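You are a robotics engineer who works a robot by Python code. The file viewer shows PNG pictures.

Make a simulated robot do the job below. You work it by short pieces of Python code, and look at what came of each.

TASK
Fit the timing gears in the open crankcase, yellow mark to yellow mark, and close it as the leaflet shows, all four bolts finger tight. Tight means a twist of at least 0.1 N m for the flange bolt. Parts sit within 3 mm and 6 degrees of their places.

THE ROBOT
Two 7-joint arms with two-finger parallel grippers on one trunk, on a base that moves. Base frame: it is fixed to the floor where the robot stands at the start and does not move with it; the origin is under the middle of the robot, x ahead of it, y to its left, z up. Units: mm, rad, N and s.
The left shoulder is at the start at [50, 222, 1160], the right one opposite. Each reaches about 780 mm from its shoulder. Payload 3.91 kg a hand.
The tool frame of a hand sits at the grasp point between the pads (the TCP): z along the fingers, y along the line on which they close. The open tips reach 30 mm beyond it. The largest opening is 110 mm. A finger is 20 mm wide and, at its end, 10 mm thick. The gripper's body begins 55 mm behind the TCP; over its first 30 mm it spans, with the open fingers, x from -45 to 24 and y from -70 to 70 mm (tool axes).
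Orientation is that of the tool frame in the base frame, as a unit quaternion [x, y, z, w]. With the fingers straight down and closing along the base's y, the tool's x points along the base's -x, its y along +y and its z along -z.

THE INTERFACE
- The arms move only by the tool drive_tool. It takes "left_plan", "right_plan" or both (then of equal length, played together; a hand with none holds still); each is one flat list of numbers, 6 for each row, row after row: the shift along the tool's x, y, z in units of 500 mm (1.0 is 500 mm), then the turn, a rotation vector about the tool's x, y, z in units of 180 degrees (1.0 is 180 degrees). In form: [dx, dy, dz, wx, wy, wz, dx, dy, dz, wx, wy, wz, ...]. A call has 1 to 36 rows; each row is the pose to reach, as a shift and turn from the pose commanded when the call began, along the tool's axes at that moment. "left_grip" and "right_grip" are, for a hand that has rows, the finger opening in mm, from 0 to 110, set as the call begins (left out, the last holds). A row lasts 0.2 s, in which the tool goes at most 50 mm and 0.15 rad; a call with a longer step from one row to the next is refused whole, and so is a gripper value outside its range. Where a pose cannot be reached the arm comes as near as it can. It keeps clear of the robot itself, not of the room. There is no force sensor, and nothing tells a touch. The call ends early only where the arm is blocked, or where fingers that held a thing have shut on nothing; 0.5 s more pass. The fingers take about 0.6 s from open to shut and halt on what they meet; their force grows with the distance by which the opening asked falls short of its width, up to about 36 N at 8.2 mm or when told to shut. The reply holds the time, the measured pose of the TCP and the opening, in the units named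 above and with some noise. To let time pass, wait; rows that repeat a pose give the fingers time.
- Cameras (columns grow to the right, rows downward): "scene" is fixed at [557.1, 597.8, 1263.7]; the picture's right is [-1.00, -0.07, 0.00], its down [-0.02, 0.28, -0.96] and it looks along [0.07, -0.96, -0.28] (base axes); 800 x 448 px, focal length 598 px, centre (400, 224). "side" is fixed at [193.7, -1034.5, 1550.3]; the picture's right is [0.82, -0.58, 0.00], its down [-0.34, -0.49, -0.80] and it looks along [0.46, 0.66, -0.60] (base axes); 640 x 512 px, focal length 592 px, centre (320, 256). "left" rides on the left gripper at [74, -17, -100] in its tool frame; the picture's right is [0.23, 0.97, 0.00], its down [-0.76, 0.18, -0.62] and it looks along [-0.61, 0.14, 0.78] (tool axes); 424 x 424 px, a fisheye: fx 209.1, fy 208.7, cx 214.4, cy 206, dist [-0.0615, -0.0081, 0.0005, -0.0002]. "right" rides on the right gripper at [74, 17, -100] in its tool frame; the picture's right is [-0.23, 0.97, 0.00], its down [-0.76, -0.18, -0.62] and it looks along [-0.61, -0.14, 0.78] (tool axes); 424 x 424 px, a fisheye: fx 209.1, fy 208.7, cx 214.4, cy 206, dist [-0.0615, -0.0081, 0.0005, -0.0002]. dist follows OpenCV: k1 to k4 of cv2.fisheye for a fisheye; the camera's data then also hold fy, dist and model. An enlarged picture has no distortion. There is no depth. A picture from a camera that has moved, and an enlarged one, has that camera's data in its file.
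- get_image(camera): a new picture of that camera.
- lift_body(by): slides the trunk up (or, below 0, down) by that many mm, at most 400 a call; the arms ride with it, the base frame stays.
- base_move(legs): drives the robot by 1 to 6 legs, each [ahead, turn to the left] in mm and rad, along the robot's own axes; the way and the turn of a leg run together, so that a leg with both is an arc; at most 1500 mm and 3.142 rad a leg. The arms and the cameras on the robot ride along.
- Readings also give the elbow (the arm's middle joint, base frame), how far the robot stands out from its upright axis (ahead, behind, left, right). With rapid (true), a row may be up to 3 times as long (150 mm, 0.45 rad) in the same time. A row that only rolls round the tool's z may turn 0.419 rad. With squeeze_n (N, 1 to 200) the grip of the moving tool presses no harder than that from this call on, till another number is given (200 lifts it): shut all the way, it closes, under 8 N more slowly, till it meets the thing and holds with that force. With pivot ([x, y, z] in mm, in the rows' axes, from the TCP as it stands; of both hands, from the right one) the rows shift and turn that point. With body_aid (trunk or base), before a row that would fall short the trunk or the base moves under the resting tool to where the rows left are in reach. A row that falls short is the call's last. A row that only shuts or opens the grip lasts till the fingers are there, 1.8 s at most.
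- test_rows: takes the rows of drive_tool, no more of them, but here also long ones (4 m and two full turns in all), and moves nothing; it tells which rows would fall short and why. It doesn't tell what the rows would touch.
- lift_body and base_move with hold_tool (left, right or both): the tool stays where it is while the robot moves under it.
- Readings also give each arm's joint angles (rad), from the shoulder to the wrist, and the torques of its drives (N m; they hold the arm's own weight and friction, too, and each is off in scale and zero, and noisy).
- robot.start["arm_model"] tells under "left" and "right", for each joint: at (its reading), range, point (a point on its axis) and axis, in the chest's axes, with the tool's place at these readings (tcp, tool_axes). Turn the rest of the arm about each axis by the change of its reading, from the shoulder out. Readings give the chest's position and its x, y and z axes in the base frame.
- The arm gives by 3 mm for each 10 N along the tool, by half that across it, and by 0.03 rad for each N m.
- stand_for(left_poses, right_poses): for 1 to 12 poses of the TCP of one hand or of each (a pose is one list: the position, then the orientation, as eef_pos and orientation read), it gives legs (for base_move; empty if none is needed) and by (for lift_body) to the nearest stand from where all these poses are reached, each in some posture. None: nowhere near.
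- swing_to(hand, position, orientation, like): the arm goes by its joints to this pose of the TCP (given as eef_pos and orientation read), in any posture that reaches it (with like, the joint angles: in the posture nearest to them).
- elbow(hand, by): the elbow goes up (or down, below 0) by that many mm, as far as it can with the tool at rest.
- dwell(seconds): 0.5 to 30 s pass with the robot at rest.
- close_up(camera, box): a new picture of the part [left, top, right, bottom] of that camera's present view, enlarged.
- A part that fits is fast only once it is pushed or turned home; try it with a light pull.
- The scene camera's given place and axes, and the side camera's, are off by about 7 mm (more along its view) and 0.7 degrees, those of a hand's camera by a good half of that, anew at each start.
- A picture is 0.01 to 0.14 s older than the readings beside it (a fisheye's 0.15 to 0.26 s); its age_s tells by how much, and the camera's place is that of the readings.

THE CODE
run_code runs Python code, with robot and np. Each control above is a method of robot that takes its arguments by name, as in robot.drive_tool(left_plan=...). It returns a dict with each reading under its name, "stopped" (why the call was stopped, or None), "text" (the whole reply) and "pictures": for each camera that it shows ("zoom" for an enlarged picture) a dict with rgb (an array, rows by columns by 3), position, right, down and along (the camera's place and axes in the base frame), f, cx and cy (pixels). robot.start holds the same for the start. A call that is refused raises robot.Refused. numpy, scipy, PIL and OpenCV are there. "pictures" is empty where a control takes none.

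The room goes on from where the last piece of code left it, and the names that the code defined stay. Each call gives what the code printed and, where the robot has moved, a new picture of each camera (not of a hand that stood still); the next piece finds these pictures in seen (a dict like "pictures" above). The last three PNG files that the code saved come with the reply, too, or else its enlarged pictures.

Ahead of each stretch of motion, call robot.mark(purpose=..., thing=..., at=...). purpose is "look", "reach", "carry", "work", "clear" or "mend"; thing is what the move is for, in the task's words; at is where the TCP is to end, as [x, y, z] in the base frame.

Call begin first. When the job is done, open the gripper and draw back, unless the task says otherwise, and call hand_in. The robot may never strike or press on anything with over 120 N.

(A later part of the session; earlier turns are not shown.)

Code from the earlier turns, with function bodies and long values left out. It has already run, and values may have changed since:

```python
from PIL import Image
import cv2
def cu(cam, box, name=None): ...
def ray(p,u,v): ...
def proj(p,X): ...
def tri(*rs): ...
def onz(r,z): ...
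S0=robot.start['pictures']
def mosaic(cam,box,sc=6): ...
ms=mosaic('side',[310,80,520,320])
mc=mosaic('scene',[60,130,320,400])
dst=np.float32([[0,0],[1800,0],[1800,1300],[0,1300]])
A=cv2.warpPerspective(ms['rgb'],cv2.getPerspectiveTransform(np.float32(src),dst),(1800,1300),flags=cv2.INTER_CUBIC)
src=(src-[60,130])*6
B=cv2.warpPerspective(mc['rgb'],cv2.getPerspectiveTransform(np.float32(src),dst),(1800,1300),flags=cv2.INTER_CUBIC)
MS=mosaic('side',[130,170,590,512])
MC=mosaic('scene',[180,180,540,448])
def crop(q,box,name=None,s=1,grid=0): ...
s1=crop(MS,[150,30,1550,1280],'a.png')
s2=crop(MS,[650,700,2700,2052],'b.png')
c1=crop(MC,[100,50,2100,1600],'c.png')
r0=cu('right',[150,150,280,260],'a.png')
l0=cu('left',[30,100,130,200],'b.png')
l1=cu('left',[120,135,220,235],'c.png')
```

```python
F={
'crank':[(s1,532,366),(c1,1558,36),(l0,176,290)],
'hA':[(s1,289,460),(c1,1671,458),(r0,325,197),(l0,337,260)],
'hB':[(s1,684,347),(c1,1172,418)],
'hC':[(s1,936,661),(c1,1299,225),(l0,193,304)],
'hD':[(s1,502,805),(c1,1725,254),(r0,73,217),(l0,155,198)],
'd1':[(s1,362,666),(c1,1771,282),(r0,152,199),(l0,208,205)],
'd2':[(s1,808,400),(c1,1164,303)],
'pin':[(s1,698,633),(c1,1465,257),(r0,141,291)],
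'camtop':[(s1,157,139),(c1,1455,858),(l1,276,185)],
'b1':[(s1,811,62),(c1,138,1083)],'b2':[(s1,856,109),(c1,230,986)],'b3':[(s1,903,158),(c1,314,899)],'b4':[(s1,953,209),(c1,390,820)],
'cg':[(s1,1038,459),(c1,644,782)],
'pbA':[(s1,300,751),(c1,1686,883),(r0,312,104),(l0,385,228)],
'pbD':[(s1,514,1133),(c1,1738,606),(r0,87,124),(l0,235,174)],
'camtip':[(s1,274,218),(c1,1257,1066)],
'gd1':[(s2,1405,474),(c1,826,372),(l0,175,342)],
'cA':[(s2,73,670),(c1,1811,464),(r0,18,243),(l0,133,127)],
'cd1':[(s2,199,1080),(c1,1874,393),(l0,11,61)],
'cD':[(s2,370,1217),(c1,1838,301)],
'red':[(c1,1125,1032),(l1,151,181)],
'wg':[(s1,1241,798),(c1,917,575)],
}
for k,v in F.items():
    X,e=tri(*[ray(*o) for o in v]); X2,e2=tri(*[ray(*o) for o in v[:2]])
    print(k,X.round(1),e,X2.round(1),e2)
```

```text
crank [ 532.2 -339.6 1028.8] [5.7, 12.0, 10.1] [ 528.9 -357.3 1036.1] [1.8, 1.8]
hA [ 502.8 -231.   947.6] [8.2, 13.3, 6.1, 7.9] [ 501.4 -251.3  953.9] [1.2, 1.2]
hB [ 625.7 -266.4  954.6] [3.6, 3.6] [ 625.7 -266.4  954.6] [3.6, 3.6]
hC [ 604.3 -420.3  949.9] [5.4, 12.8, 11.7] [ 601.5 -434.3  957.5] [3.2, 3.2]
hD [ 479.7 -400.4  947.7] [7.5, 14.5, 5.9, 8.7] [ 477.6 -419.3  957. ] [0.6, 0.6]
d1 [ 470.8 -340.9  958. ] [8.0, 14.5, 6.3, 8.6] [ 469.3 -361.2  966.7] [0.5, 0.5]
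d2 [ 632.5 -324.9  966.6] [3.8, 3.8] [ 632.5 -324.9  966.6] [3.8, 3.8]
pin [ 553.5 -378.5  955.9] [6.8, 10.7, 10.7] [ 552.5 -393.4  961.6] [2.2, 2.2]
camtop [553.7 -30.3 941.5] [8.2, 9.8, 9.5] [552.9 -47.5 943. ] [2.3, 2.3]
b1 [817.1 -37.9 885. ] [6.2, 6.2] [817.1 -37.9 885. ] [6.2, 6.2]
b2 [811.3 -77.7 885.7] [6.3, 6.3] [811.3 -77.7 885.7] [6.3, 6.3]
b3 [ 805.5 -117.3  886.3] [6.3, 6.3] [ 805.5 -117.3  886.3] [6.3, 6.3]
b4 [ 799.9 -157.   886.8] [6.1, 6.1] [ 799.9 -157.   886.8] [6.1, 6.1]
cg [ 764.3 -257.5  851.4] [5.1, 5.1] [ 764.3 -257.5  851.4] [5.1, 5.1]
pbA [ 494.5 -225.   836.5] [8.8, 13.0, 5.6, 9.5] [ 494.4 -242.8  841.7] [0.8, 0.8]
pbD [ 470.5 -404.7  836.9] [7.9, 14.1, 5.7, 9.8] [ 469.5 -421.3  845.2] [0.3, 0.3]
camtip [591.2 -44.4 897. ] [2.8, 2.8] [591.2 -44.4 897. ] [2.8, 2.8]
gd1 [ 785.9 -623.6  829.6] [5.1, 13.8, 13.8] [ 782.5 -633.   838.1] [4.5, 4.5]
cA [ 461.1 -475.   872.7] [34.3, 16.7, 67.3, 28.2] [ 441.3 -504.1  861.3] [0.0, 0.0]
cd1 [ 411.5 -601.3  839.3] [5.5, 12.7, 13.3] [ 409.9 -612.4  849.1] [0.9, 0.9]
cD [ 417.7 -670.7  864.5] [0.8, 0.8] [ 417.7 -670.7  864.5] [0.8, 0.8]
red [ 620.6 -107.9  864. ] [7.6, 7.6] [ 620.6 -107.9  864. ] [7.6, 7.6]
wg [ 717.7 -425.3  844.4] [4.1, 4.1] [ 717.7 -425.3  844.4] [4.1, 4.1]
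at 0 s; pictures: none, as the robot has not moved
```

```python
from scipy.spatial.transform import Rotation as Rot
from scipy.optimize import least_squares
np.set_printoptions(suppress=True,precision=3,linewidth=160)
for q in (MS,s1,s2): q['cam']='side'
for q in (MC,c1): q['cam']='scene'
r0['cam']='right'; r0['shot']='r_0'
for q in (l0,l1): q['cam']='left'; q['shot']='l_0'
F['cA']=[(s2,73,670),(c1,1811,464),(l0,133,127)]
def Rof(p):
    M=np.stack([p['right'],p['down'],p['along']],1); U,_,Vt=np.linalg.svd(M); return U@Vt
CAL={c:np.zeros(6) for c in ['scene','side','left','right']}; SHOT={}
def cor(p,cal=None,shot=None):
    cal=CAL if cal is None else cal; shot=SHOT if shot is None else shot
    if '_R' not in p: p['_R']=Rof(p)
    R=p['_R']; o=np.array(p['position'],float)
    e=cal[p['cam']]+shot.get(p.get('shot'),0)
    o=o+R@e[:3]; R=R@cv2.Rodrigues(e[3:])[0]
    return dict(position=o,right=R[:,0],down=R[:,1],along=R[:,2],f=p['f'],cx=p['cx'],cy=p['cy'],rgb=p.get('rgb'))
PT={}
def bundle(extra=None,verbose=True):
    cams=list(CAL); shots=sorted({o[0]['shot'] for v in F.values() for o in v if 'shot' in o[0]}); ks=list(F)
    for k in ks:
        if k not in PT: PT[k]=tri(*[ray(cor(o[0]),o[1],o[2]) for o in F[k]])[0]
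    x0=np.concatenate([CAL[c] for c in cams]+[SHOT.get(s,np.zeros(6)) for s in shots]+[PT[k] for k in ks])
    def un(x):
        cal={c:x[6*i:6*i+6] for i,c in enumerate(cams)}; n=6*len(cams)
        sh={s:x[n+6*i:n+6*i+6] for i,s in enumerate(shots)}; n+=6*len(shots)
        return cal,sh,{k:x[n+3*i:n+3*i+3] for i,k in enumerate(ks)}
    def res(x):
        cal,sh,P=un(x); r=[]; cache={}
        for k in ks:
            for o in F[k]:
                if id(o[0]) not in cache: cache[id(o[0])]=cor(o[0],cal,sh)
                r.append((proj(cache[id(o[0])],P[k])-[o[1],o[2]])/(o[3] if len(o)>3 else 1.2))
        for c in cams:
            s=1 if c in('scene','side') else 0.55
            r.append(cal[c]/(s*np.array([5,5,9,.009,.009,.009])))
        for s in shots: r.append(sh[s]/SSIG.get(s,np.array([.6,.6,.6,.002,.002,.002])))
        if extra: r.append(np.array(extra(P,cal,sh)))
        return np.concatenate(r)
    s=least_squares(res,x0,x_scale='jac',loss='soft_l1',f_scale=2)
    cal,sh,P=un(s.x); CAL.update(cal); SHOT.update(sh); PT.update(P)
    if verbose:
        for c in cams: print(c,CAL[c][:3].round(1),np.degrees(CAL[c][3:]).round(2))
        for c in shots: print(c,SHOT[c][:3].round(1),np.degrees(SHOT[c][3:]).round(2))
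        for k in ks: print(k,PT[k].round(1),[round(float(np.linalg.norm(proj(cor(o[0]),PT[k])-[o[1],o[2]])),1) for o in F[k]])
    return s
SSIG={}
def ex(P,cal,sh):
    r=[]
    for g in (['hA','hB','hC','hD'],['d1','d2'],['b1','b2','b3','b4'],['pbA','pbD'],['cA','cD']):
        z=np.array([P[k][2] for k in g]); r+=list((z-z.mean())/0.1)
    return r
s=bundle(ex)
for a,b in [('hA','hB'),('hD','hC'),('hA','hD'),('hB','hC'),('hA','hC'),('hB','hD'),('b1','b4'),('d1','d2'),('pbA','pbD')]: 
    d=PT[b]-PT[a]; print(a,b,np.linalg.norm(d).round(2),np.degrees(np.arctan2(d[1],d[0])).round(2))
print(np.linalg.norm((PT['pin']-PT['crank'])[:2]))
```

```text
scene [ 2.9  9.6 -3.5] [-0.58 -0.21 -0.51]
side [-4.8  2.4 -1.4] [ 0.31 -0.11  0.33]
left [-1.2  0.9 -1. ] [ 0.09 -0.11 -0.15]
right [ 0.2  2.4 -1. ] [-0.01  0.01  0.08]
l_0 [-0.1  0.  -0. ] [ 0.01 -0.02 -0.02]
r_0 [ 0.   0.1 -0. ] [-0.    0.    0.01]
crank [ 531.6 -333.4 1024.1] [1.1, 1.3, 1.5]
hA [ 502.7 -227.6  944.1] [0.1, 0.3, 0.3, 1.1]
hB [ 627.1 -244.5  944.1] [0.1, 0.2]
hC [ 603.8 -414.2  944.1] [0.9, 0.9, 0.4]
hD [ 479.6 -397.5  944.1] [0.2, 0.2, 0.5, 0.6]
d1 [ 471.  -338.2  954.9] [0.5, 0.3, 1.6, 1.2]
d2 [ 634.4 -303.6  954.9] [0.2, 0.5]
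pin [ 554.6 -371.7  949. ] [0.1, 0.1, 0.1]
camtop [553.  -23.8 937. ] [0.3, 0.2, 0.7]
b1 [815.9 -19.  877.6] [0.6, 0.4]
b2 [810.6 -58.7 877.6] [0.3, 0.3]
b3 [805.2 -98.3 877.6] [0.6, 0.5]
b4 [ 799.9 -137.9  877.6] [0.6, 0.3]
cg [ 764.8 -238.4  840.4] [0.2, 0.2]
pbA [ 494.4 -221.2  832.5] [0.4, 0.2, 0.5, 0.7]
pbD [ 470.1 -401.5  832.5] [0.1, 0.3, 1.0, 0.5]
camtip [590.6 -22.  891. ] [0.4, 0.2]
gd1 [ 786.2 -618.4  820.5] [0.2, 0.5, 1.2]
cA [ 442.  -485.4  847.3] [0.6, 0.9, 0.3]
cd1 [ 410.6 -595.7  833.1] [0.1, 0.1, 0.2]
cD [ 418.7 -655.   847.3] [0.2, 0.4]
red [ 625.7 -112.8  845.2] [0.4, 1.2]
wg [ 719.4 -407.2  830.7] [0.3, 0.3]
hA hB 125.46 -7.74
hD hC 125.39 -7.62
hA hD 171.51 -97.77
hB hC 171.24 -97.8
hA hC 212.18 -61.55
hB hD 212.56 -133.95
b1 b4 120.02 -97.65
d1 d2 166.96 11.94
pbA pbD 181.87 -97.69
44.698009119068445
at 0 s; pictures: none, as the robot has not moved
```

```python
def topview(p,c,z,half=30,s=10,grid=True):
    q=cor(p); n=int(2*half*s)
    # picture: right = -y, up = +x
    jj,ii=np.meshgrid(np.arange(n),np.arange(n))
    X=np.stack([c[0]+half-ii/s,c[1]+half-jj/s,np.full(ii.shape,float(z))],-1)
    uv=proj(q,X).astype(np.float32)
    im=cv2.remap(p['rgb'],uv[...,0]-0.5,uv[...,1]-0.5,cv2.INTER_CUBIC)
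    if grid:
        cv2.drawMarker(im,(n//2,n//2),(0,255,255),cv2.MARKER_CROSS,16,1)
    return im
def circ(im,rs,s=10,col=(0,255,0),c=None):
    n=im.shape[0]//2; c=c or (n,n)
    for r in rs:
        for a in range(0,360,15): cv2.circle(im,(int(round(c[0]+r*s*np.cos(np.radians(a)))),int(round(c[1]+r*s*np.sin(np.radians(a))))),1,col,-1)
    return im
def save(ims,name,cols=None):
    cols=cols or len(ims); h=max(i.shape[0] for i in ims); w=max(i.shape[1] for i in ims)
    out=np.zeros((h*((len(ims)+cols-1)//cols),w*cols,3),np.uint8)
    for k,i in enumerate(ims): out[(k//cols)*h:(k//cols)*h+i.shape[0],(k%cols)*w:(k%cols)*w+i.shape[1]]=i
    Image.fromarray(out).save(name)
def zon(p,u,v,xy):
    o,d=ray(cor(p),u,v); t=((np.array(xy[:2])-o[:2])@d[:2])/(d[:2]@d[:2]); return (o+t*d).round(1)
print('shoulder',zon(c1,1545,408,PT['crank']),zon(s1,563,684,PT['crank']))
print('key top',zon(c1,1522,351,PT['crank']+[6,9,0]),'key bot',zon(c1,1520,413,PT['crank']+[6.5,10.5,0]))
print('pin shoulder',zon(c1,1463,357,PT['pin']),zon(s1,704,719,PT['pin']))
print('cam collar top',zon(c1,1450,1050,PT['camtop']),'lower collar',zon(c1,1443,1274,PT['camtop']),zon(c1,1443,1288,PT['camtop']))
print('bolt',zon(c1,140,1128,PT['b1']),zon(c1,147,1208,PT['b1']))
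print('red',zon(c1,1125,1127,PT['red']),zon(c1,1125,1136,PT['red']))
ims=[circ(topview(MS,PT['cg'],PT['cg'][2]),[10.3,15,22]),circ(topview(MC,PT['cg'],PT['cg'][2]),[10.3,15,22]),circ(topview(MS,PT['cg'],PT['cg'][2]-10),[15,22]),
 circ(topview(MS,PT['crank'],PT['crank'][2]),[8,10]),circ(topview(MC,PT['crank'],PT['crank'][2]),[8,10]),circ(topview(MS,PT['wg'],PT['wg'][2]),[3.3,26])]
save(ims,'a.png',3)
save([circ(topview(MS,PT['camtop'],PT['camtip'][2],45),[37.5,42]),circ(topview(MC,PT['camtop'],PT['camtip'][2],45),[37.5,42])],'b.png')
save([topview(MS,[850,-580],820.5,130,5)],'c.png')
```

```text
shoulder [ 531.4 -333.4  918. ] [ 531.7 -333.4  916.5]
key top [ 538.4 -324.4  937.5] key bot [ 538.4 -322.9  920.1]
pin shoulder [ 554.4 -371.7  918.9] [ 554.6 -371.7  918.6]
cam collar top [552.9 -23.8 895.5] lower collar [553.  -23.8 845.1] [552.9 -23.8 841.9]
bolt [816.2 -18.9 867.3] [816.3 -18.8 848.9]
red [ 625.8 -112.8  821. ] [ 625.8 -112.8  818.7]
at 0 s; pictures: a.png, b.png, c.png
```

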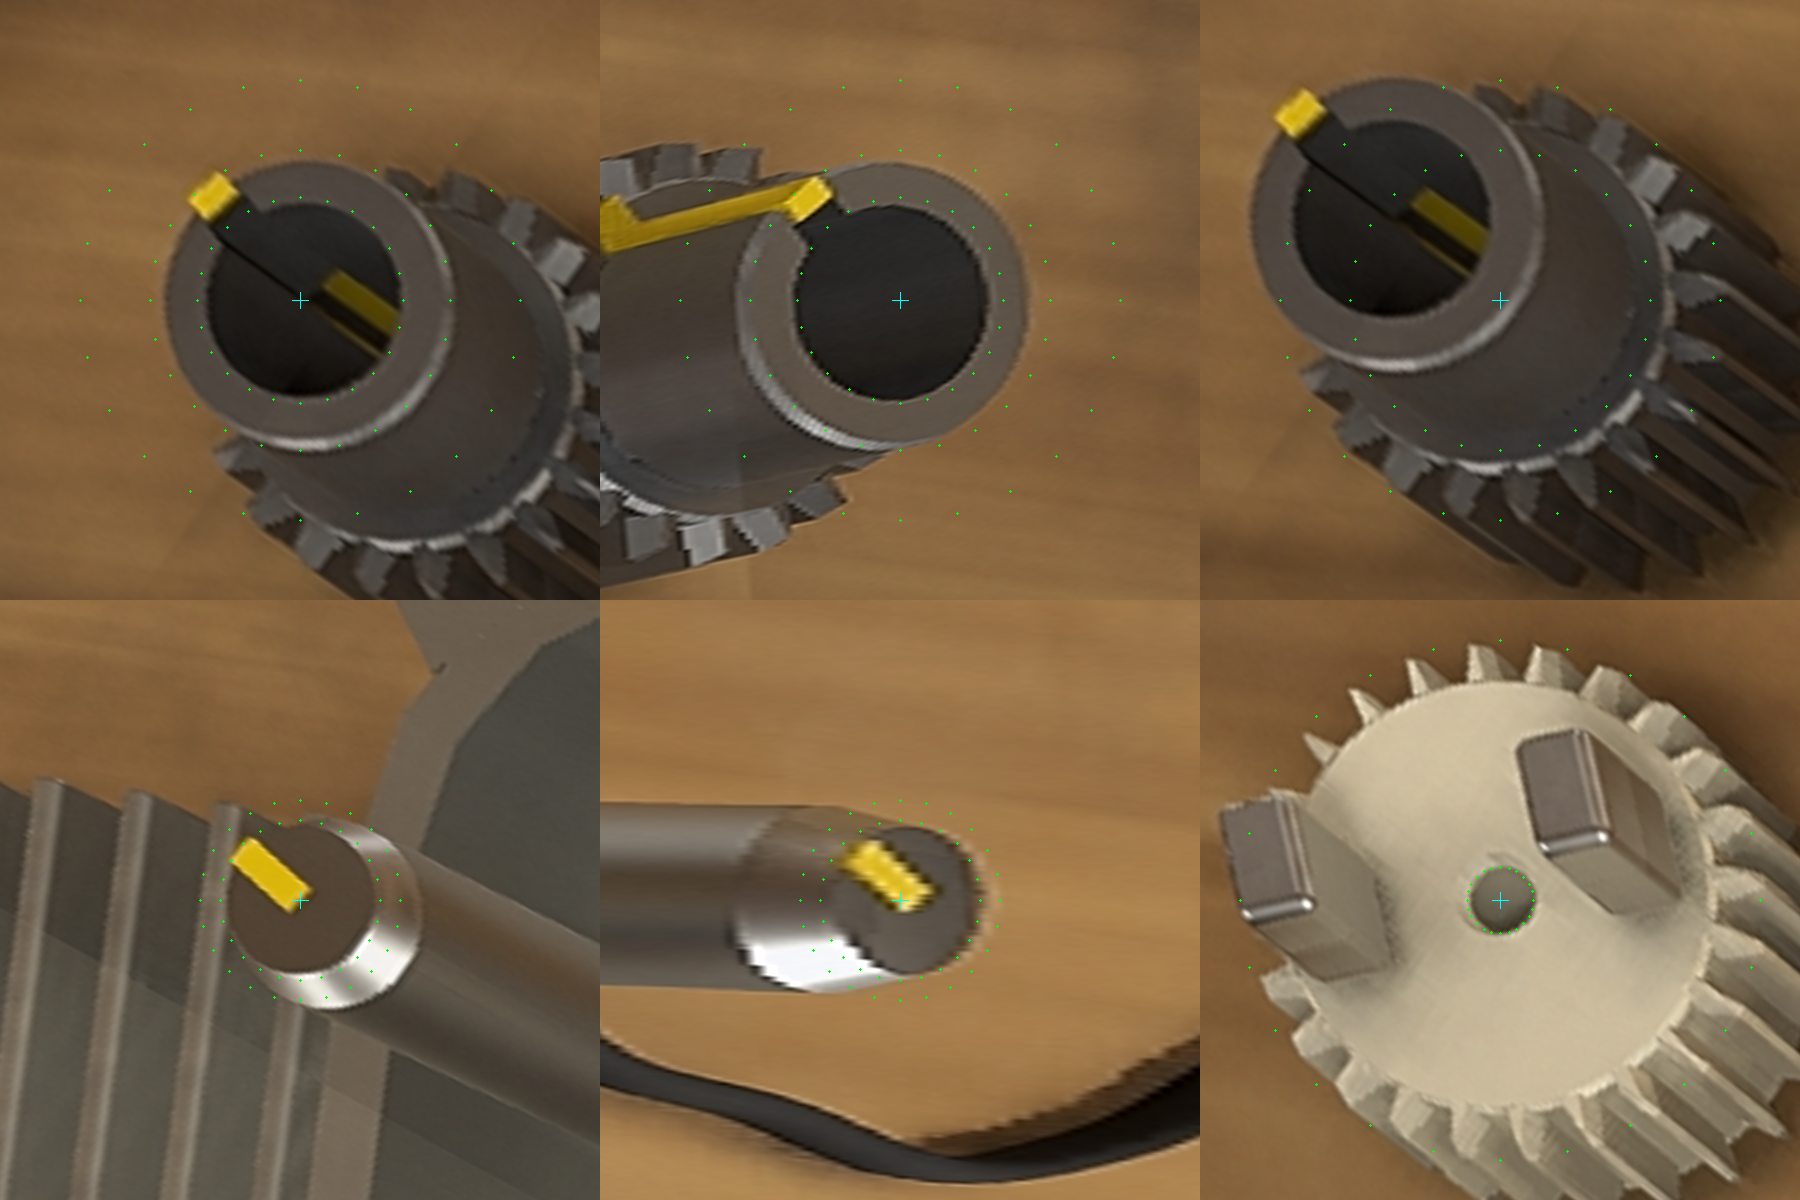

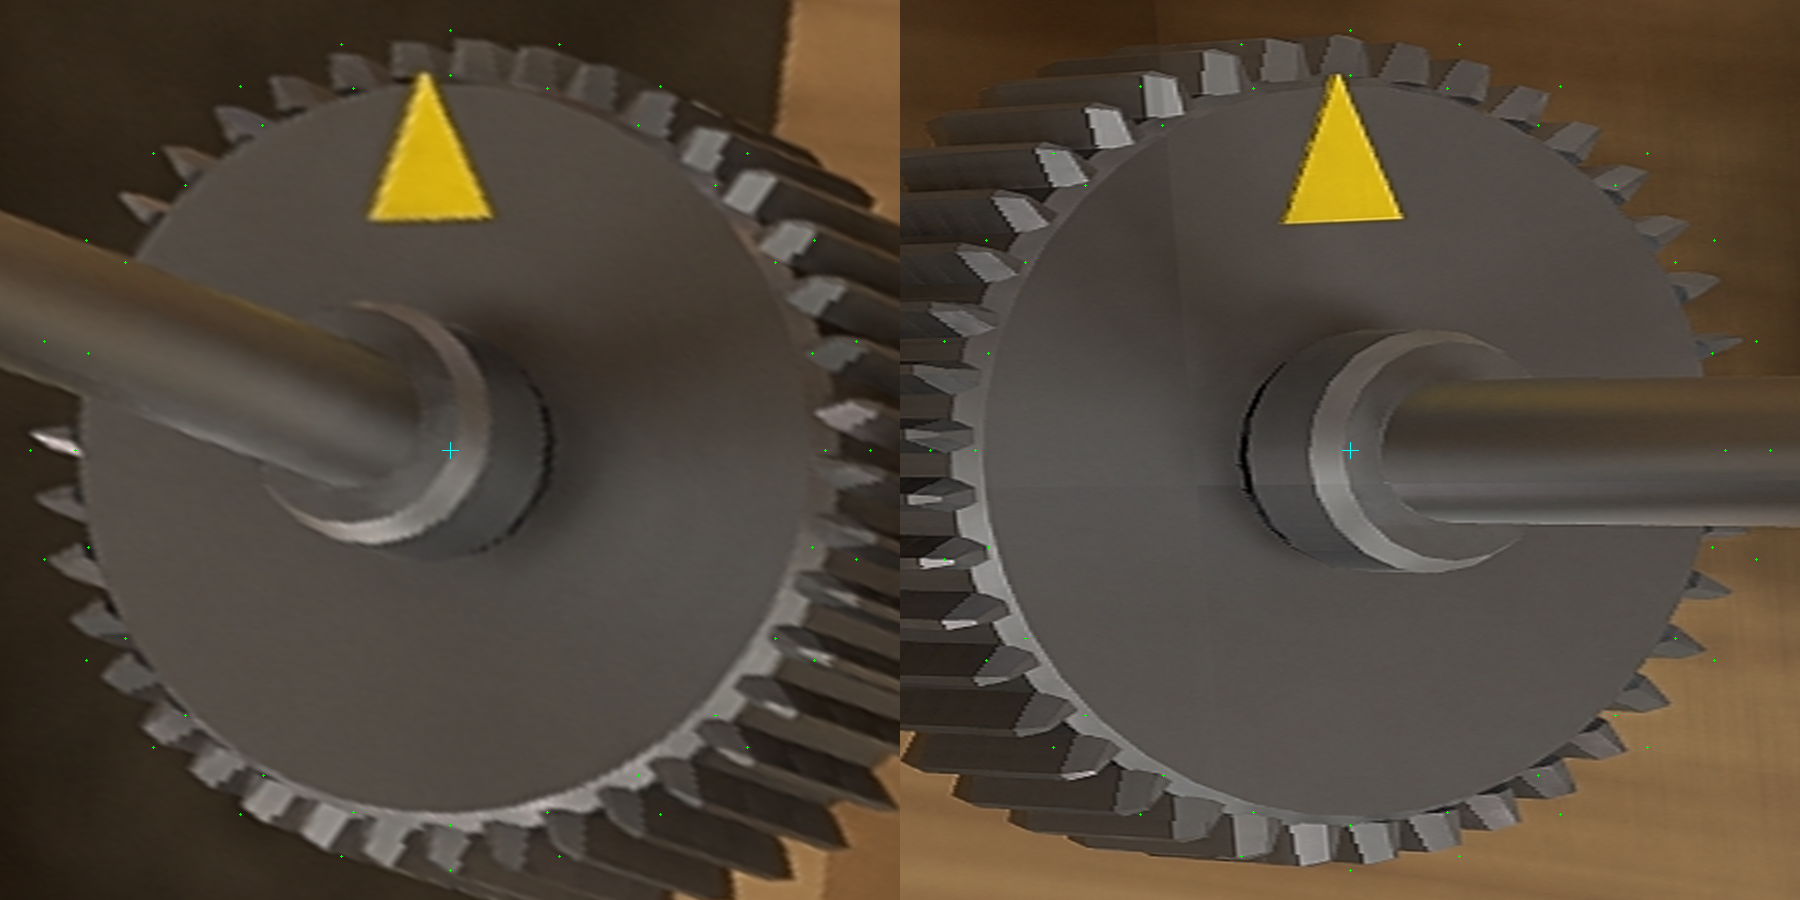

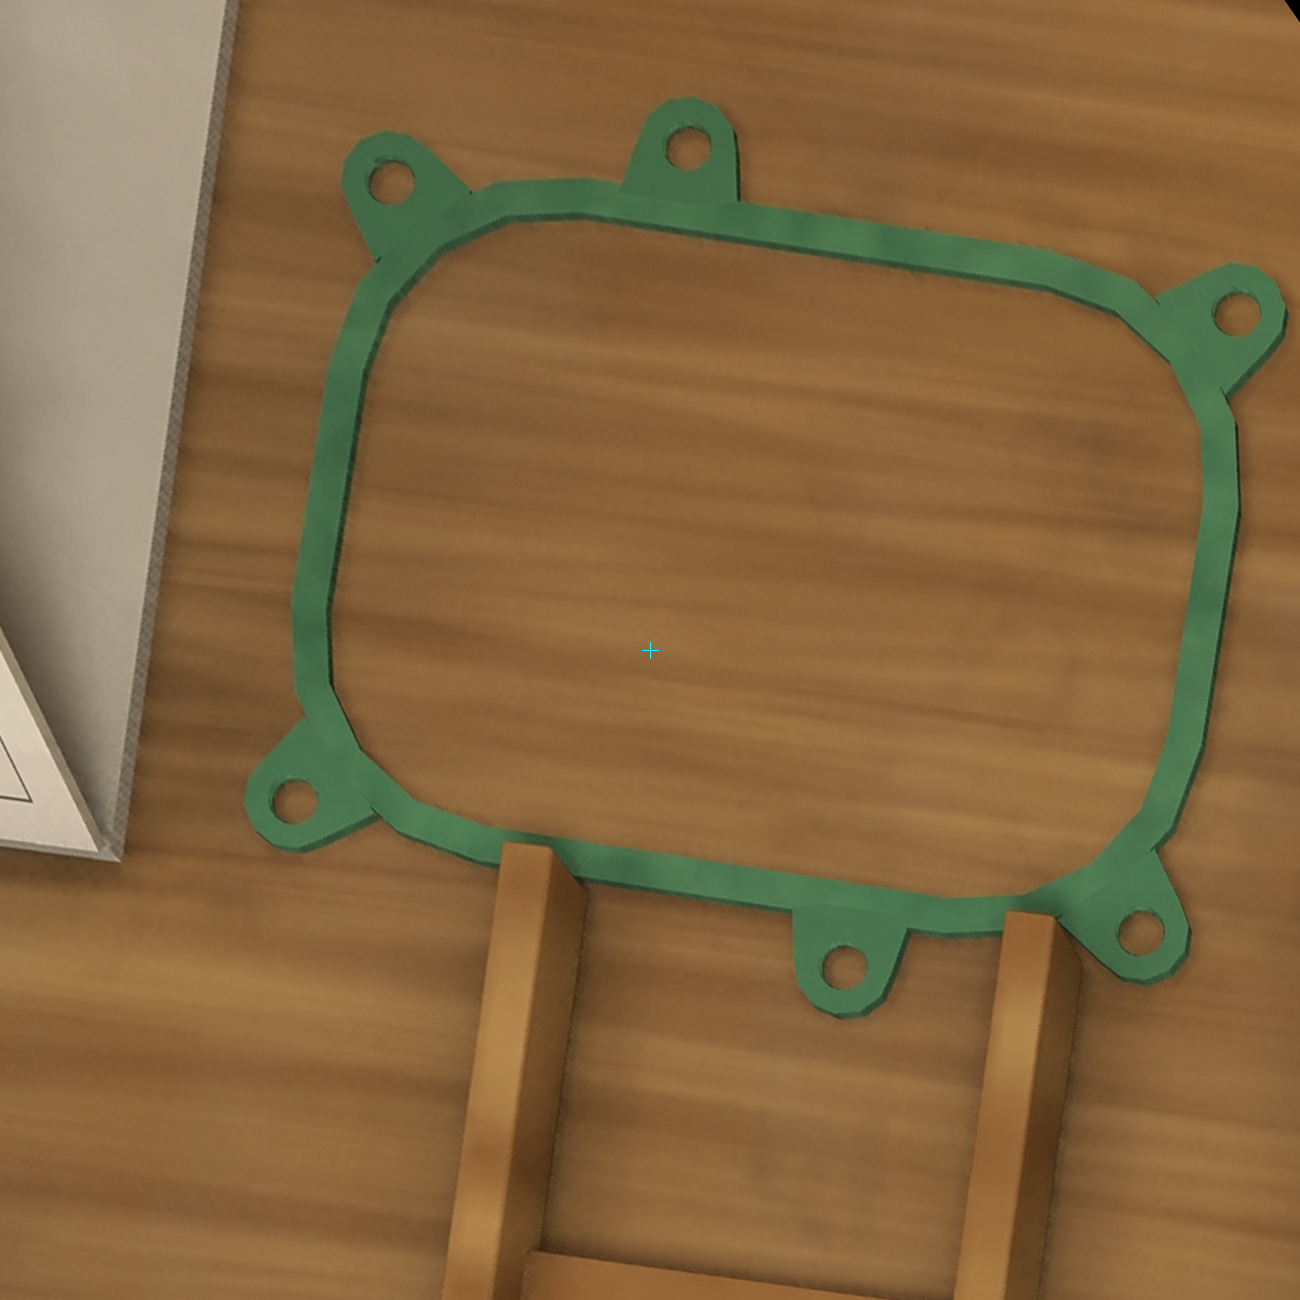

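```python
AM=robot.start['arm_model']
def fk(h,q,full=False):
    m=AM[h]; R=np.eye(3); t=np.zeros(3); pts=[]
    for i in range(7):
        a=np.array(m['axis'][i]); a=a/np.linalg.norm(a); p=np.array(m['point'][i])
        pts.append(R@p+t)
        Ri=cv2.Rodrigues(a*(q[i]-m['at'][i]))[0]
        t=t+R@(p-Ri@p); R=R@Ri
    P=R@np.array(m['tcp'])+t; RR=R@np.array(m['tool_axes']).T
    return (P,RR,pts) if full else (P,RR)
def ik(h,P,R,chest,q0=None,yaw=0):
    Rz=Rot.from_euler('z',yaw).as_matrix()
    Pc=Rz.T@(np.array(P,float)-chest); Rc=Rz.T@R
    rg=np.array(AM[h]['range']); q0=np.array(AM[h]['at'] if q0 is None else q0)
    def res(q):
        p,r=fk(h,q); return np.concatenate([(p-Pc),200*cv2.Rodrigues(Rc.T@r)[0].ravel(),0.5*(q-q0)])
    s=least_squares(res,np.clip(q0,rg[:,0]+.03,rg[:,1]-.03),bounds=(rg[:,0]+.02,rg[:,1]-.02))
    return s.x,float(np.linalg.norm(s.fun[:6]))
def ori(psi,tilt=0):
    # psi: heading (deg) of tool x (camera side); tilt>0: the fingers lean toward that heading
    a=np.radians(psi); t=np.radians(tilt); h=np.array([np.cos(a),np.sin(a),0]); up=np.array([0,0,1.])
    z=-up*np.cos(t)+h*np.sin(t); x=h*np.cos(t)+up*np.sin(t)
    return np.stack([x,np.cross(z,x),z],1)
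F['bore']=[(r0,252,231,1.5),(l0,326,285,1.5),(s1,620,637,4)]
X,e=tri(*[ray(cor(o[0]),o[1],o[2]) for o in F['bore']]); print(X,e,(X-PT['crank']),np.degrees(np.arctan2(*(X-PT['crank'])[[1,0]])))
for chest in ([230,-220,1160],[250,-250,1160],[250,-250,1100],[200,-250,1100]):
    chest=np.array(chest,float); print(chest)
    for nm,h,P,R in [('cg','right',[755,-238,855],ori(-30,30)),('cg top','right',[522,-333,1070],ori(-30,30)),('cg in','right',[522,-333,952],ori(-30,30)),
       ('cg','left',[755,-238,855],ori(-30,30)),('cg top','left',[522,-333,1070],ori(-30,30)),('cg in','left',[522,-333,952],ori(-30,30)),
       ('cam','left',[553,-24,935],ori(3)),('cam in','left',[574,-290,975],ori(-134)),
       ('wg','right',[719,-407,860],ori(0)),('gask','right',[805,-560,850],ori(-8)),('gask in','right',[497,-313,1080],ori(-8)),('cover','right',[475,-590,880],ori(-8)),('cover up','right',[532,-333,1100],ori(-8)),
       ('b1','left',[816,-19,895],ori(0)),('hA','left',[503,-228,1020],ori(0)),('hD','left',[480,-397,1020],ori(0)),('hC','left',[604,-414,1020],ori(0))]:
        q0=np.array(AM[h]['at']); q0[6]=0
        q,e=ik(h,P,R,chest,q0); print('  ',nm,h,q.round(2),round(e,1),(fk(h,q,True)[2][3]+chest).round())
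```

```text
[ 574.021 -287.08   882.119] [1.4, 0.3, 1.2] [  42.377   46.321 -141.974] 47.5461333232414
[ 230. -220. 1160.]
   cg right [-1.13  2.55  0.81  2.01 -2.03  0.72  2.06] 165.0 [ 516. -597. 1256.]
   cg top right [-1.12  2.55  1.57  2.49 -1.5   1.74  2.37] 21.3 [ 512. -593. 1273.]
   cg in right [-1.13  2.55  1.08  2.49 -1.84  1.37  2.4 ] 48.0 [ 516. -595. 1260.]
   cg left [ 1.22  0.29 -1.57  1.48 -2.27  1.06  0.8 ] 0.0 [ 553.   69. 1061.]
   cg top left [ 1.71 -0.05 -1.39  2.05 -1.89  1.66  1.55] 0.0 [ 573.  -31. 1204.]
   cg in left [ 1.33 -0.04 -1.59  2.08 -2.31  1.67  1.52] 0.0 [ 568.  -28. 1090.]
   cam left [ 1.51  1.02 -1.65  2.3  -1.68  1.5   1.33] 0.0 [ 452.  245. 1148.]
   cam in left [ 1.72  0.05 -1.7   1.71 -1.44  1.43 -0.69] 0.0 [ 575.   -4. 1202.]
   wg right [-1.13  2.55  0.63  1.74 -1.26  0.75  0.85] 46.3 [ 516. -600. 1253.]
   gask right [-1.13  2.55  0.36  1.34 -0.83  0.69  0.36] 58.8 [ 515. -603. 1249.]
   gask in right [-0.81  2.55  1.28  2.3  -0.98  1.31  1.67] 0.0 [ 470. -593. 1333.]
   cover right [-0.15  2.02 -0.52  2.36 -1.72  0.79  0.9 ] 0.0 [ 315. -715. 1276.]
   cover up right [-0.61  2.55  1.06  2.19 -0.87  1.27  1.41] 0.0 [ 435. -595. 1364.]
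   b1 left [ 1.43  0.42 -1.57  0.93 -1.64  1.45  0.52] 0.0 [ 558.  104. 1121.]
   hA left [ 1.85  0.24 -1.62  2.11 -1.32  1.44  1.85] 0.0 [ 562.   53. 1241.]
   hD left [ 1.94 -0.35 -1.65  1.53 -1.21  1.38  1.83] 0.0 [ 535. -118. 1257.]
   hC left [ 1.72 -0.38 -1.57  1.06 -1.42  1.58  1.44] 3.1 [ 546. -127. 1201.]
[ 250. -250. 1160.]
   cg right [-1.13  2.55  0.84  2.06 -2.04  0.73  2.1 ] 179.3 [ 536. -627. 1256.]
   cg top right [-1.06  2.55  1.57  2.49 -1.43  1.63  2.37] 46.3 [ 524. -623. 1287.]
   cg in right [-1.13  2.55  1.13  2.49 -1.77  1.33  2.39] 72.1 [ 536. -624. 1261.]
   cg left [ 1.18  0.41 -1.54  1.63 -2.31  1.09  0.82] 0.0 [ 560.   73. 1055.]
   cg top left [ 1.7   0.01 -1.36  2.2  -1.87  1.71  1.62] 0.0 [ 595.  -44. 1203.]
   cg in left [ 1.29  0.03 -1.59  2.22 -2.34  1.74  1.57] 0.0 [ 587.  -40. 1078.]
   cam left [ 1.53  1.17 -1.68  2.38 -1.69  1.48  1.27] 0.0 [ 435.  238. 1152.]
   cam in left [ 1.62  0.15 -1.6   1.87 -1.53  1.54 -0.62] 0.0 [ 597.   -2. 1174.]
   wg right [-1.13  2.55  0.67  1.82 -1.33  0.74  0.98] 51.8 [ 536. -629. 1253.]
   gask right [-1.13  2.55  0.41  1.42 -0.92  0.7   0.48] 50.0 [ 535. -633. 1250.]
   gask in right [-1.06  2.55  1.57  2.34 -1.07  1.43  1.86] 16.5 [ 525. -623. 1285.]
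   cover right [-0.14  1.97 -0.52  2.48 -1.86  0.86  1.07] 0.0 [ 332. -751. 1262.]
   cover up right [-1.05  2.55  1.57  2.21 -1.06  1.54  1.74] 0.9 [ 524. -623. 1287.]
   b1 left [ 1.42  0.55 -1.57  1.09 -1.65  1.45  0.54] 0.0 [ 561.  111. 1122.]
   hA left [ 1.87  0.33 -1.61  2.25 -1.32  1.44  1.9 ] 0.0 [ 576.   49. 1243.]
   hD left [ 1.97 -0.27 -1.65  1.71 -1.2   1.34  1.92] 0.0 [ 560. -126. 1269.]
   hC left [ 1.81 -0.27 -1.65  1.28 -1.31  1.5   1.53] 0.0 [ 573. -127. 1225.]
[ 250. -250. 1100.]
   cg right [-1.13  2.55  0.97  2.05 -1.95  0.85  2.03] 154.9 [ 536. -626. 1198.]
   cg top right [-0.79  2.55  1.57  2.42 -1.21  1.6   2.28] 39.7 [ 483. -623. 1281.]
   cg in right [-1.13  2.55  1.39  2.49 -1.59  1.52  2.38] 56.8 [ 534. -623. 1206.]
   cg left [ 1.31  0.43 -1.51  1.71 -2.19  1.18  0.83] 0.0 [ 569.   79. 1029.]
   cg top left [ 1.93  0.05 -1.29  2.11 -1.63  1.63  1.58] 0.0 [ 577.  -33. 1211.]
   cg in left [ 1.48  0.   -1.46  2.23 -2.1   1.76  1.61] 0.0 [ 597.  -47. 1076.]
   cam left [ 1.7   1.17 -1.61  2.38 -1.47  1.59  1.26] 0.0 [ 433.  238. 1117.]
   cam in left [ 1.7   0.15 -1.47  1.85 -1.42  1.65 -0.63] 0.0 [ 595.   -3. 1139.]
   wg right [-1.13  2.55  0.83  1.77 -1.27  0.98  0.96] 25.1 [ 536. -627. 1196.]
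   gask right [-1.13  2.55  0.55  1.3  -0.93  0.94  0.46] 22.1 [ 536. -631. 1192.]
   gask in right [-0.86  2.55  1.57  2.23 -0.86  1.48  1.76] 15.3 [ 495. -623. 1268.]
   cover right [-0.23  2.55 -0.47  2.49 -1.19  0.42  0.66] 8.5 [ 373. -647. 1331.]
   cover up right [-0.88  2.55  1.57  2.09 -0.89  1.61  1.65] 3.0 [ 499. -623. 1264.]
   b1 left [ 1.53  0.57 -1.54  1.13 -1.61  1.56  0.56] 0.0 [ 561.  116. 1089.]
   hA left [ 2.14  0.35 -1.64  2.18 -1.05  1.38  1.77] 0.0 [ 542.   55. 1254.]
   hD left [ 2.2  -0.24 -1.62  1.66 -0.97  1.34  1.81] 0.0 [ 531. -118. 1266.]
   hC left [ 1.93 -0.28 -1.58  1.21 -1.21  1.59  1.49] 0.0 [ 563. -129. 1197.]
[ 200. -250. 1100.]
   cg right [-1.13  2.55  0.95  1.95 -1.94  0.78  1.95] 169.7 [ 486. -626. 1198.]
   cg top right [-0.94  2.55  1.57  2.31 -1.37  1.67  2.18] 36.1 [ 457. -623. 1253.]
   cg in right [-1.13  2.55  1.32  2.45 -1.73  1.5   2.33] 45.9 [ 485. -623. 1205.]
   cg left [ 1.36  0.36 -1.54  1.48 -2.08  1.08  0.68] 0.0 [ 529.   59. 1042.]
   cg top left [ 1.87  0.11 -1.32  2.01 -1.7   1.61  1.4 ] 0.0 [ 533.  -16. 1193.]
   cg in left [ 1.49  0.09 -1.45  2.12 -2.11  1.65  1.44] 0.0 [ 547.  -21. 1078.]
   cam left [ 1.69  1.08 -1.61  2.19 -1.49  1.59  1.16] 0.0 [ 407.  225. 1117.]
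   cam in left [ 1.75  0.15 -1.55  1.67 -1.39  1.59 -0.81] 0.0 [ 542.   -3. 1154.]
   wg right [-1.13  2.55  0.82  1.66 -1.22  0.93  0.84] 49.0 [ 486. -627. 1196.]
   gask right [-1.13  2.55  0.55  1.25 -0.92  0.88  0.43] 55.9 [ 486. -631. 1192.]
   gask in right [-0.97  2.55  1.57  2.1  -0.97  1.55  1.65] 17.4 [ 462. -623. 1246.]
   cover right [-0.14  2.08 -0.24  2.38 -1.46  0.94  0.88] 0.0 [ 289. -734. 1237.]
   cover up right [-0.98  2.55  1.57  1.96 -0.99  1.66  1.54] 9.2 [ 463. -623. 1244.]
   b1 left [ 1.57  0.34 -1.65  0.67 -1.51  1.52  0.32] 0.0 [ 537.   54. 1098.]
   hA left [ 2.02  0.37 -1.61  2.04 -1.14  1.49  1.65] 0.0 [ 506.   60. 1224.]
   hD left [ 2.09 -0.21 -1.63  1.54 -1.06  1.43  1.7 ] 0.0 [ 500. -111. 1240.]
   hC left [ 1.9  -0.32 -1.61  0.98 -1.24  1.63  1.31] 0.0 [ 512. -142. 1187.]
at 0 s; pictures: none, as the robot has not moved
```

```python
a=cu('right',[90,0,350,190]); b=cu('left',[40,0,320,150]); c=cu('side',[0,250,330,512]); d=cu('scene',[520,0,800,160]); e=cu('side',[0,0,200,220])
a['cam']='right'; b['cam']='left'; c['cam']='side'
save([cv2.resize(a['rgb'],None,fx=2,fy=2),cv2.resize(b['rgb'],None,fx=2,fy=2)],'a.png'); save([c['rgb'],e['rgb']],'b.png'); save([d['rgb']],'c.png')
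sd=dict(S0['side'],cam='side')
for nm,u,v,z in [('leg foot',203,470,0),('tbl corner',137,238,819),('tbl edge',263,510,819),('bench edge',318,511,900),('bench edge',640,358,900)]: print(nm,onz(ray(cor(sd),u,v),z))
```

```text
leg foot [497.518  22.287   0.   ]
tbl corner [472.855  70.047 819.   ]
tbl edge [ 371.875 -636.216  819.   ]
bench edge [ 403.303 -718.684  900.   ]
bench edge [ 936.15  -798.381  900.   ]
at 0 s; pictures: a.png, b.png, c.png
```

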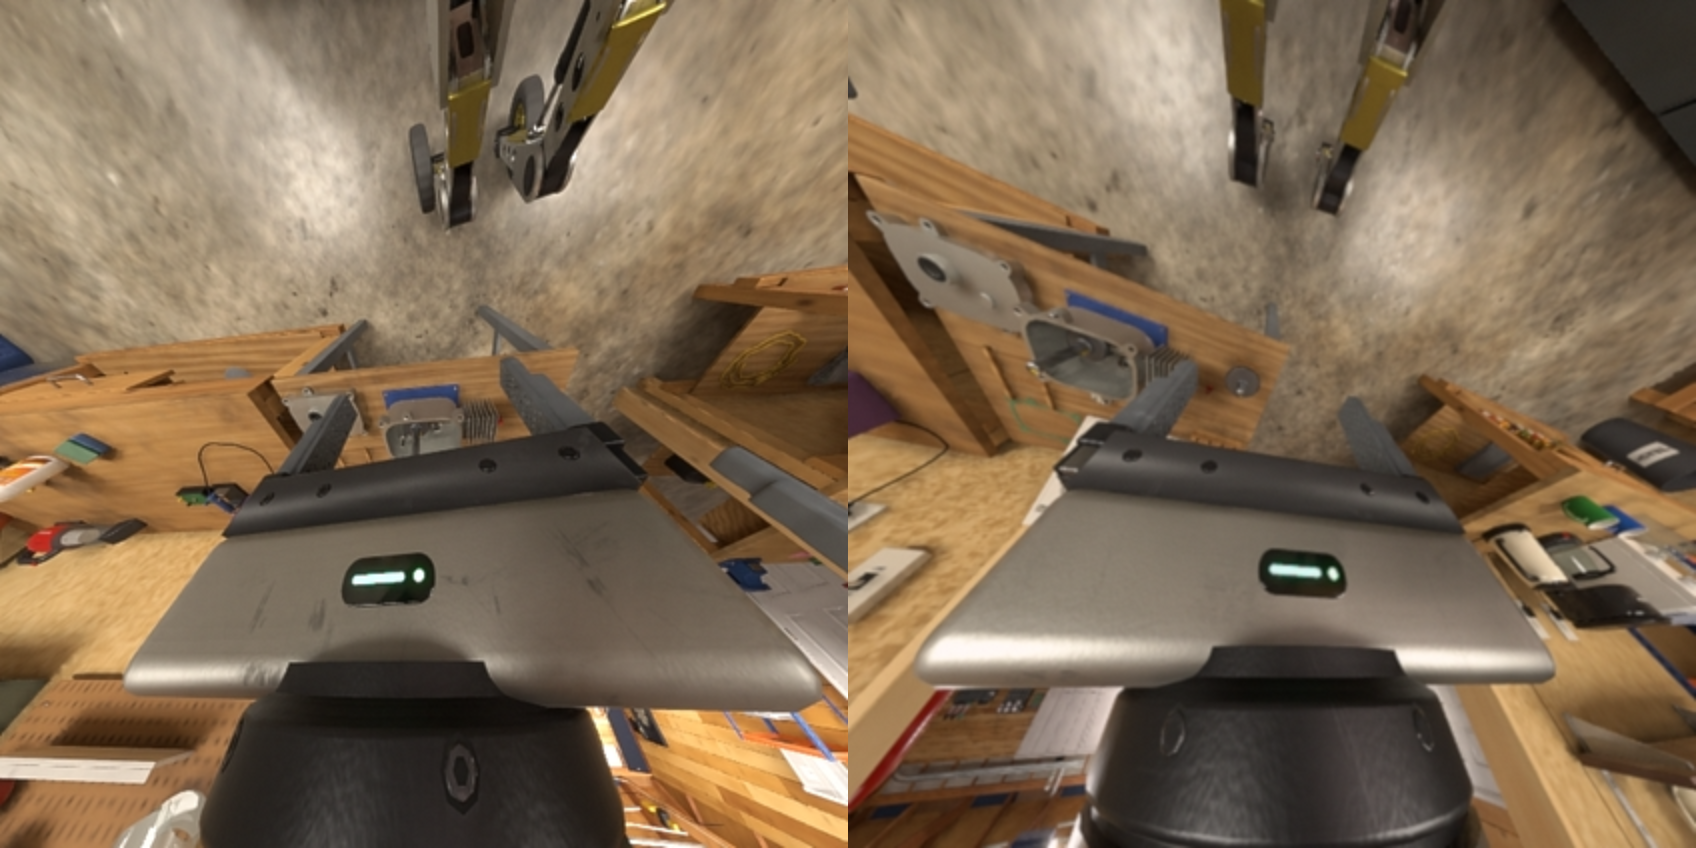

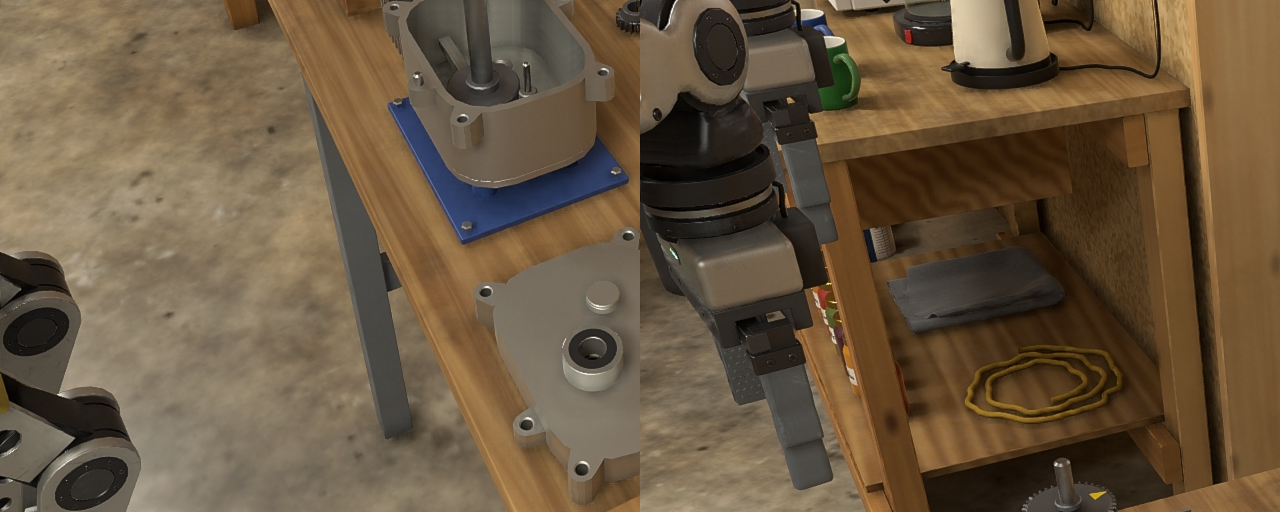

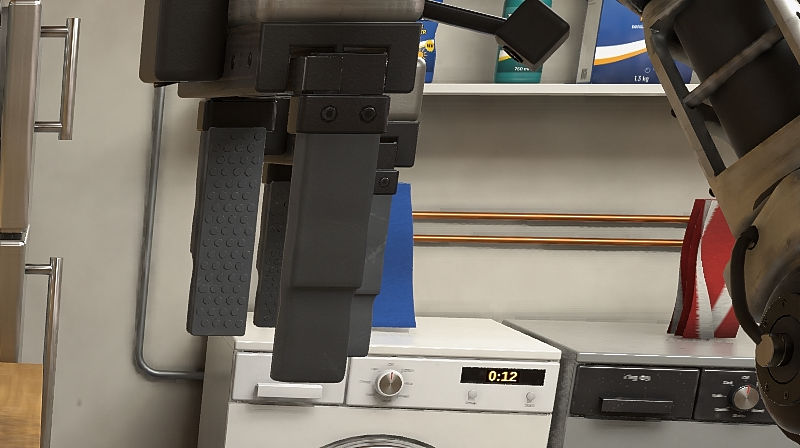

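```python
rng=np.random.default_rng(0)
def margin(h,q):
    rg=np.array(AM[h]['range']); return np.minimum(q-rg[:,0],rg[:,1]-q)
def ikc(h,P,R,chest,q0,yaw=0):
    Rz=Rot.from_euler('z',yaw).as_matrix(); Pc=Rz.T@(np.array(P,float)-chest); Rc=Rz.T@R
    rg=np.array(AM[h]['range']); mid=rg.mean(1); half=(rg[:,1]-rg[:,0])/2
    def res(q):
        p,r=fk(h,q); return np.concatenate([(p-Pc),200*cv2.Rodrigues(Rc.T@r)[0].ravel(),3*((q-mid)/half)**4])
    s=least_squares(res,np.clip(q0,rg[:,0]+.03,rg[:,1]-.03),bounds=(rg[:,0]+.02,rg[:,1]-.02),max_nfev=150)
    return s.x,float(np.linalg.norm(s.fun[:6]))
chest=np.array([215,-280,1160.])
rg=np.array(AM['right']['range'])
for i in range(6):
    q,e=ikc('right',[755,-243,860],ori(30,26),chest,rng.uniform(rg[:,0],rg[:,1])); print(q.round(2),round(e,1),(fk('right',q,True)[2][3]+chest).round())
print('max reach',max(np.linalg.norm(fk('left',[2,.2,-1.3,a,0,0,0],True)[2][5]-[50,222.2,0]) for a in np.arange(0.04,1,.02)))
sd=dict(S0['side'],cam='side')
print('knee R',tri(ray(cor(c),92,470),ray(cor(a),438/2,195/2),ray(cor(b),(1228-848)/2,150/2)))
print('knee R front',tri(ray(cor(a),460/2,228/2),ray(cor(b),(1246-848)/2,187/2)))
print('thigh',tri(ray(cor(a),470/2,90/2),ray(cor(b),(1243-848)/2,8/2)))
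def quat(R): return Rot.from_matrix(R).as_quat().tolist()
print(robot.stand_for(left_poses=[[816,-19,895]+quat(ori(0)),[604,-414,1020]+quat(ori(0)),[480,-397,1020]+quat(ori(0)),[553,-24,935]+quat(ori(-60))],right_poses=[[805,-565,849]+quat(ori(82)),[755,-243,860]+quat(ori(30,26)),[475,-590,880]+quat(ori(82)),[522,-338,960]+quat(ori(36,26))]))
```

```text
[ 1.36  0.18 -1.71  1.31 -2.05  1.    0.77] 0.0 [ 555. -535. 1096.]
[ 1.35 -0.38  2.55  0.05 -2.53 -1.14 -2.98] 116.4 [ 535. -402. 1083.]
[ 1.35 -0.38  2.55  0.05 -2.53 -1.14 -2.98] 116.4 [ 535. -402. 1083.]
[-1.13  2.55  0.68  1.83  2.34 -0.17  2.98] 177.0 [ 501. -659. 1254.]
[ 1.36  0.18 -1.71  1.31 -2.05  1.    0.77] 0.0 [ 555. -535. 1096.]
[ 1.36  0.18 -1.71  1.31 -2.05  1.    0.77] 0.0 [ 555. -535. 1096.]
max reach 586.9332975470859
knee R (array([ 118.519, -169.555,  483.803]), [10.3, 19.4, 9.4])
knee R front (array([ 173.661, -116.687,  455.244]), [0.2, 0.2])
thigh (array([  34.387, -117.783,  681.594]), [3.6, 3.6])
{'stopped': None, 'text': 'legs: [[0.0, -0.927], [375.0, 0.0], [0.0, 0.927]]\nby: 0.0', 'legs': [[0.0, -0.927], [375.0, 0.0], [0.0, 0.927]], 'by': 0.0, 'pictures': {}}
at 0 s; pictures: scene, side
```

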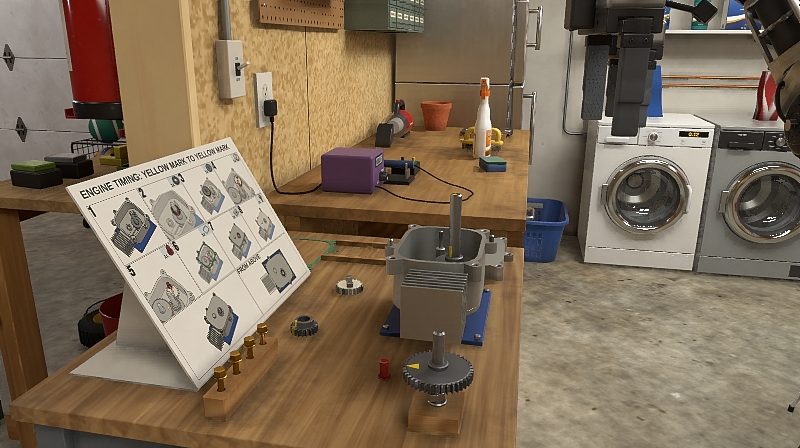

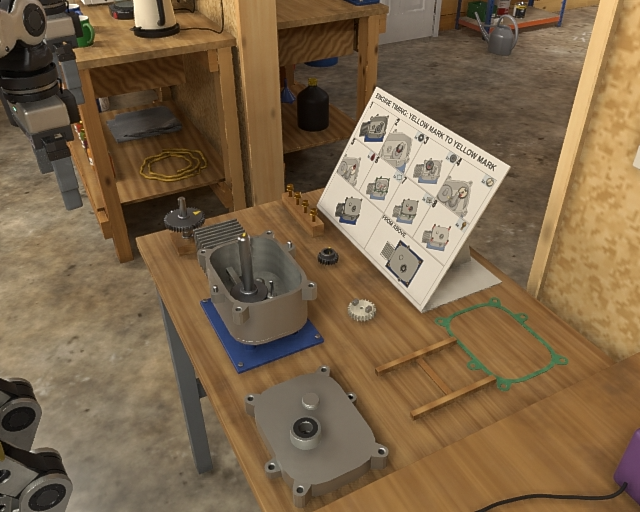

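```python
robot.mark(purpose='reach',thing='crankcase and timing gears',at=[532,-551,1183])
r=robot.base_move(legs=[[0,-0.911],[367,0],[0,0.911]]); print(r['text'])
```

```text
t: 7.1
left_eef_pos: [628.6, -285.5, 1210.2]
left_orientation: [0.007, 1.0, 0.0, 0.0]
left_gripper_width: 110.3
left_joint angles: [2.012, 0.208, -1.349, 1.388, -1.175, 1.936, -1.84]
left_joint torques: [12.23, 1.09, 4.92, -2.09, 0.03, 0.12, 0.02]
left_elbow: [543.3, -34.1, 1289.1]
right_eef_pos: [529.4, -557.0, 1183.9]
right_orientation: [0.007, 1.0, 0.0, 0.0]
right_gripper_width: 110.0
right_joint angles: [-0.052, 2.306, 0.524, 2.058, -0.731, 1.545, -2.442]
right_joint torques: [6.53, 4.48, 3.01, -3.78, 0.03, -0.08, -0.05]
right_elbow: [297.2, -728.7, 1364.8]
trunk travel left (down, up): [-402.0, 81.0]
robot x, y, heading: [227.2, -296.9, -0.012]
stands out: [448.0, 293.0, 330.0, 511.0]
chest position: [224.9, -292.1, 1159.8]
chest axes: [[0.9999, -0.0131, 0.0001], [0.0131, 0.9999, 0.0002], [-0.0001, -0.0002, 1.0]]
at 7 s; pictures: scene, right, left, side
```

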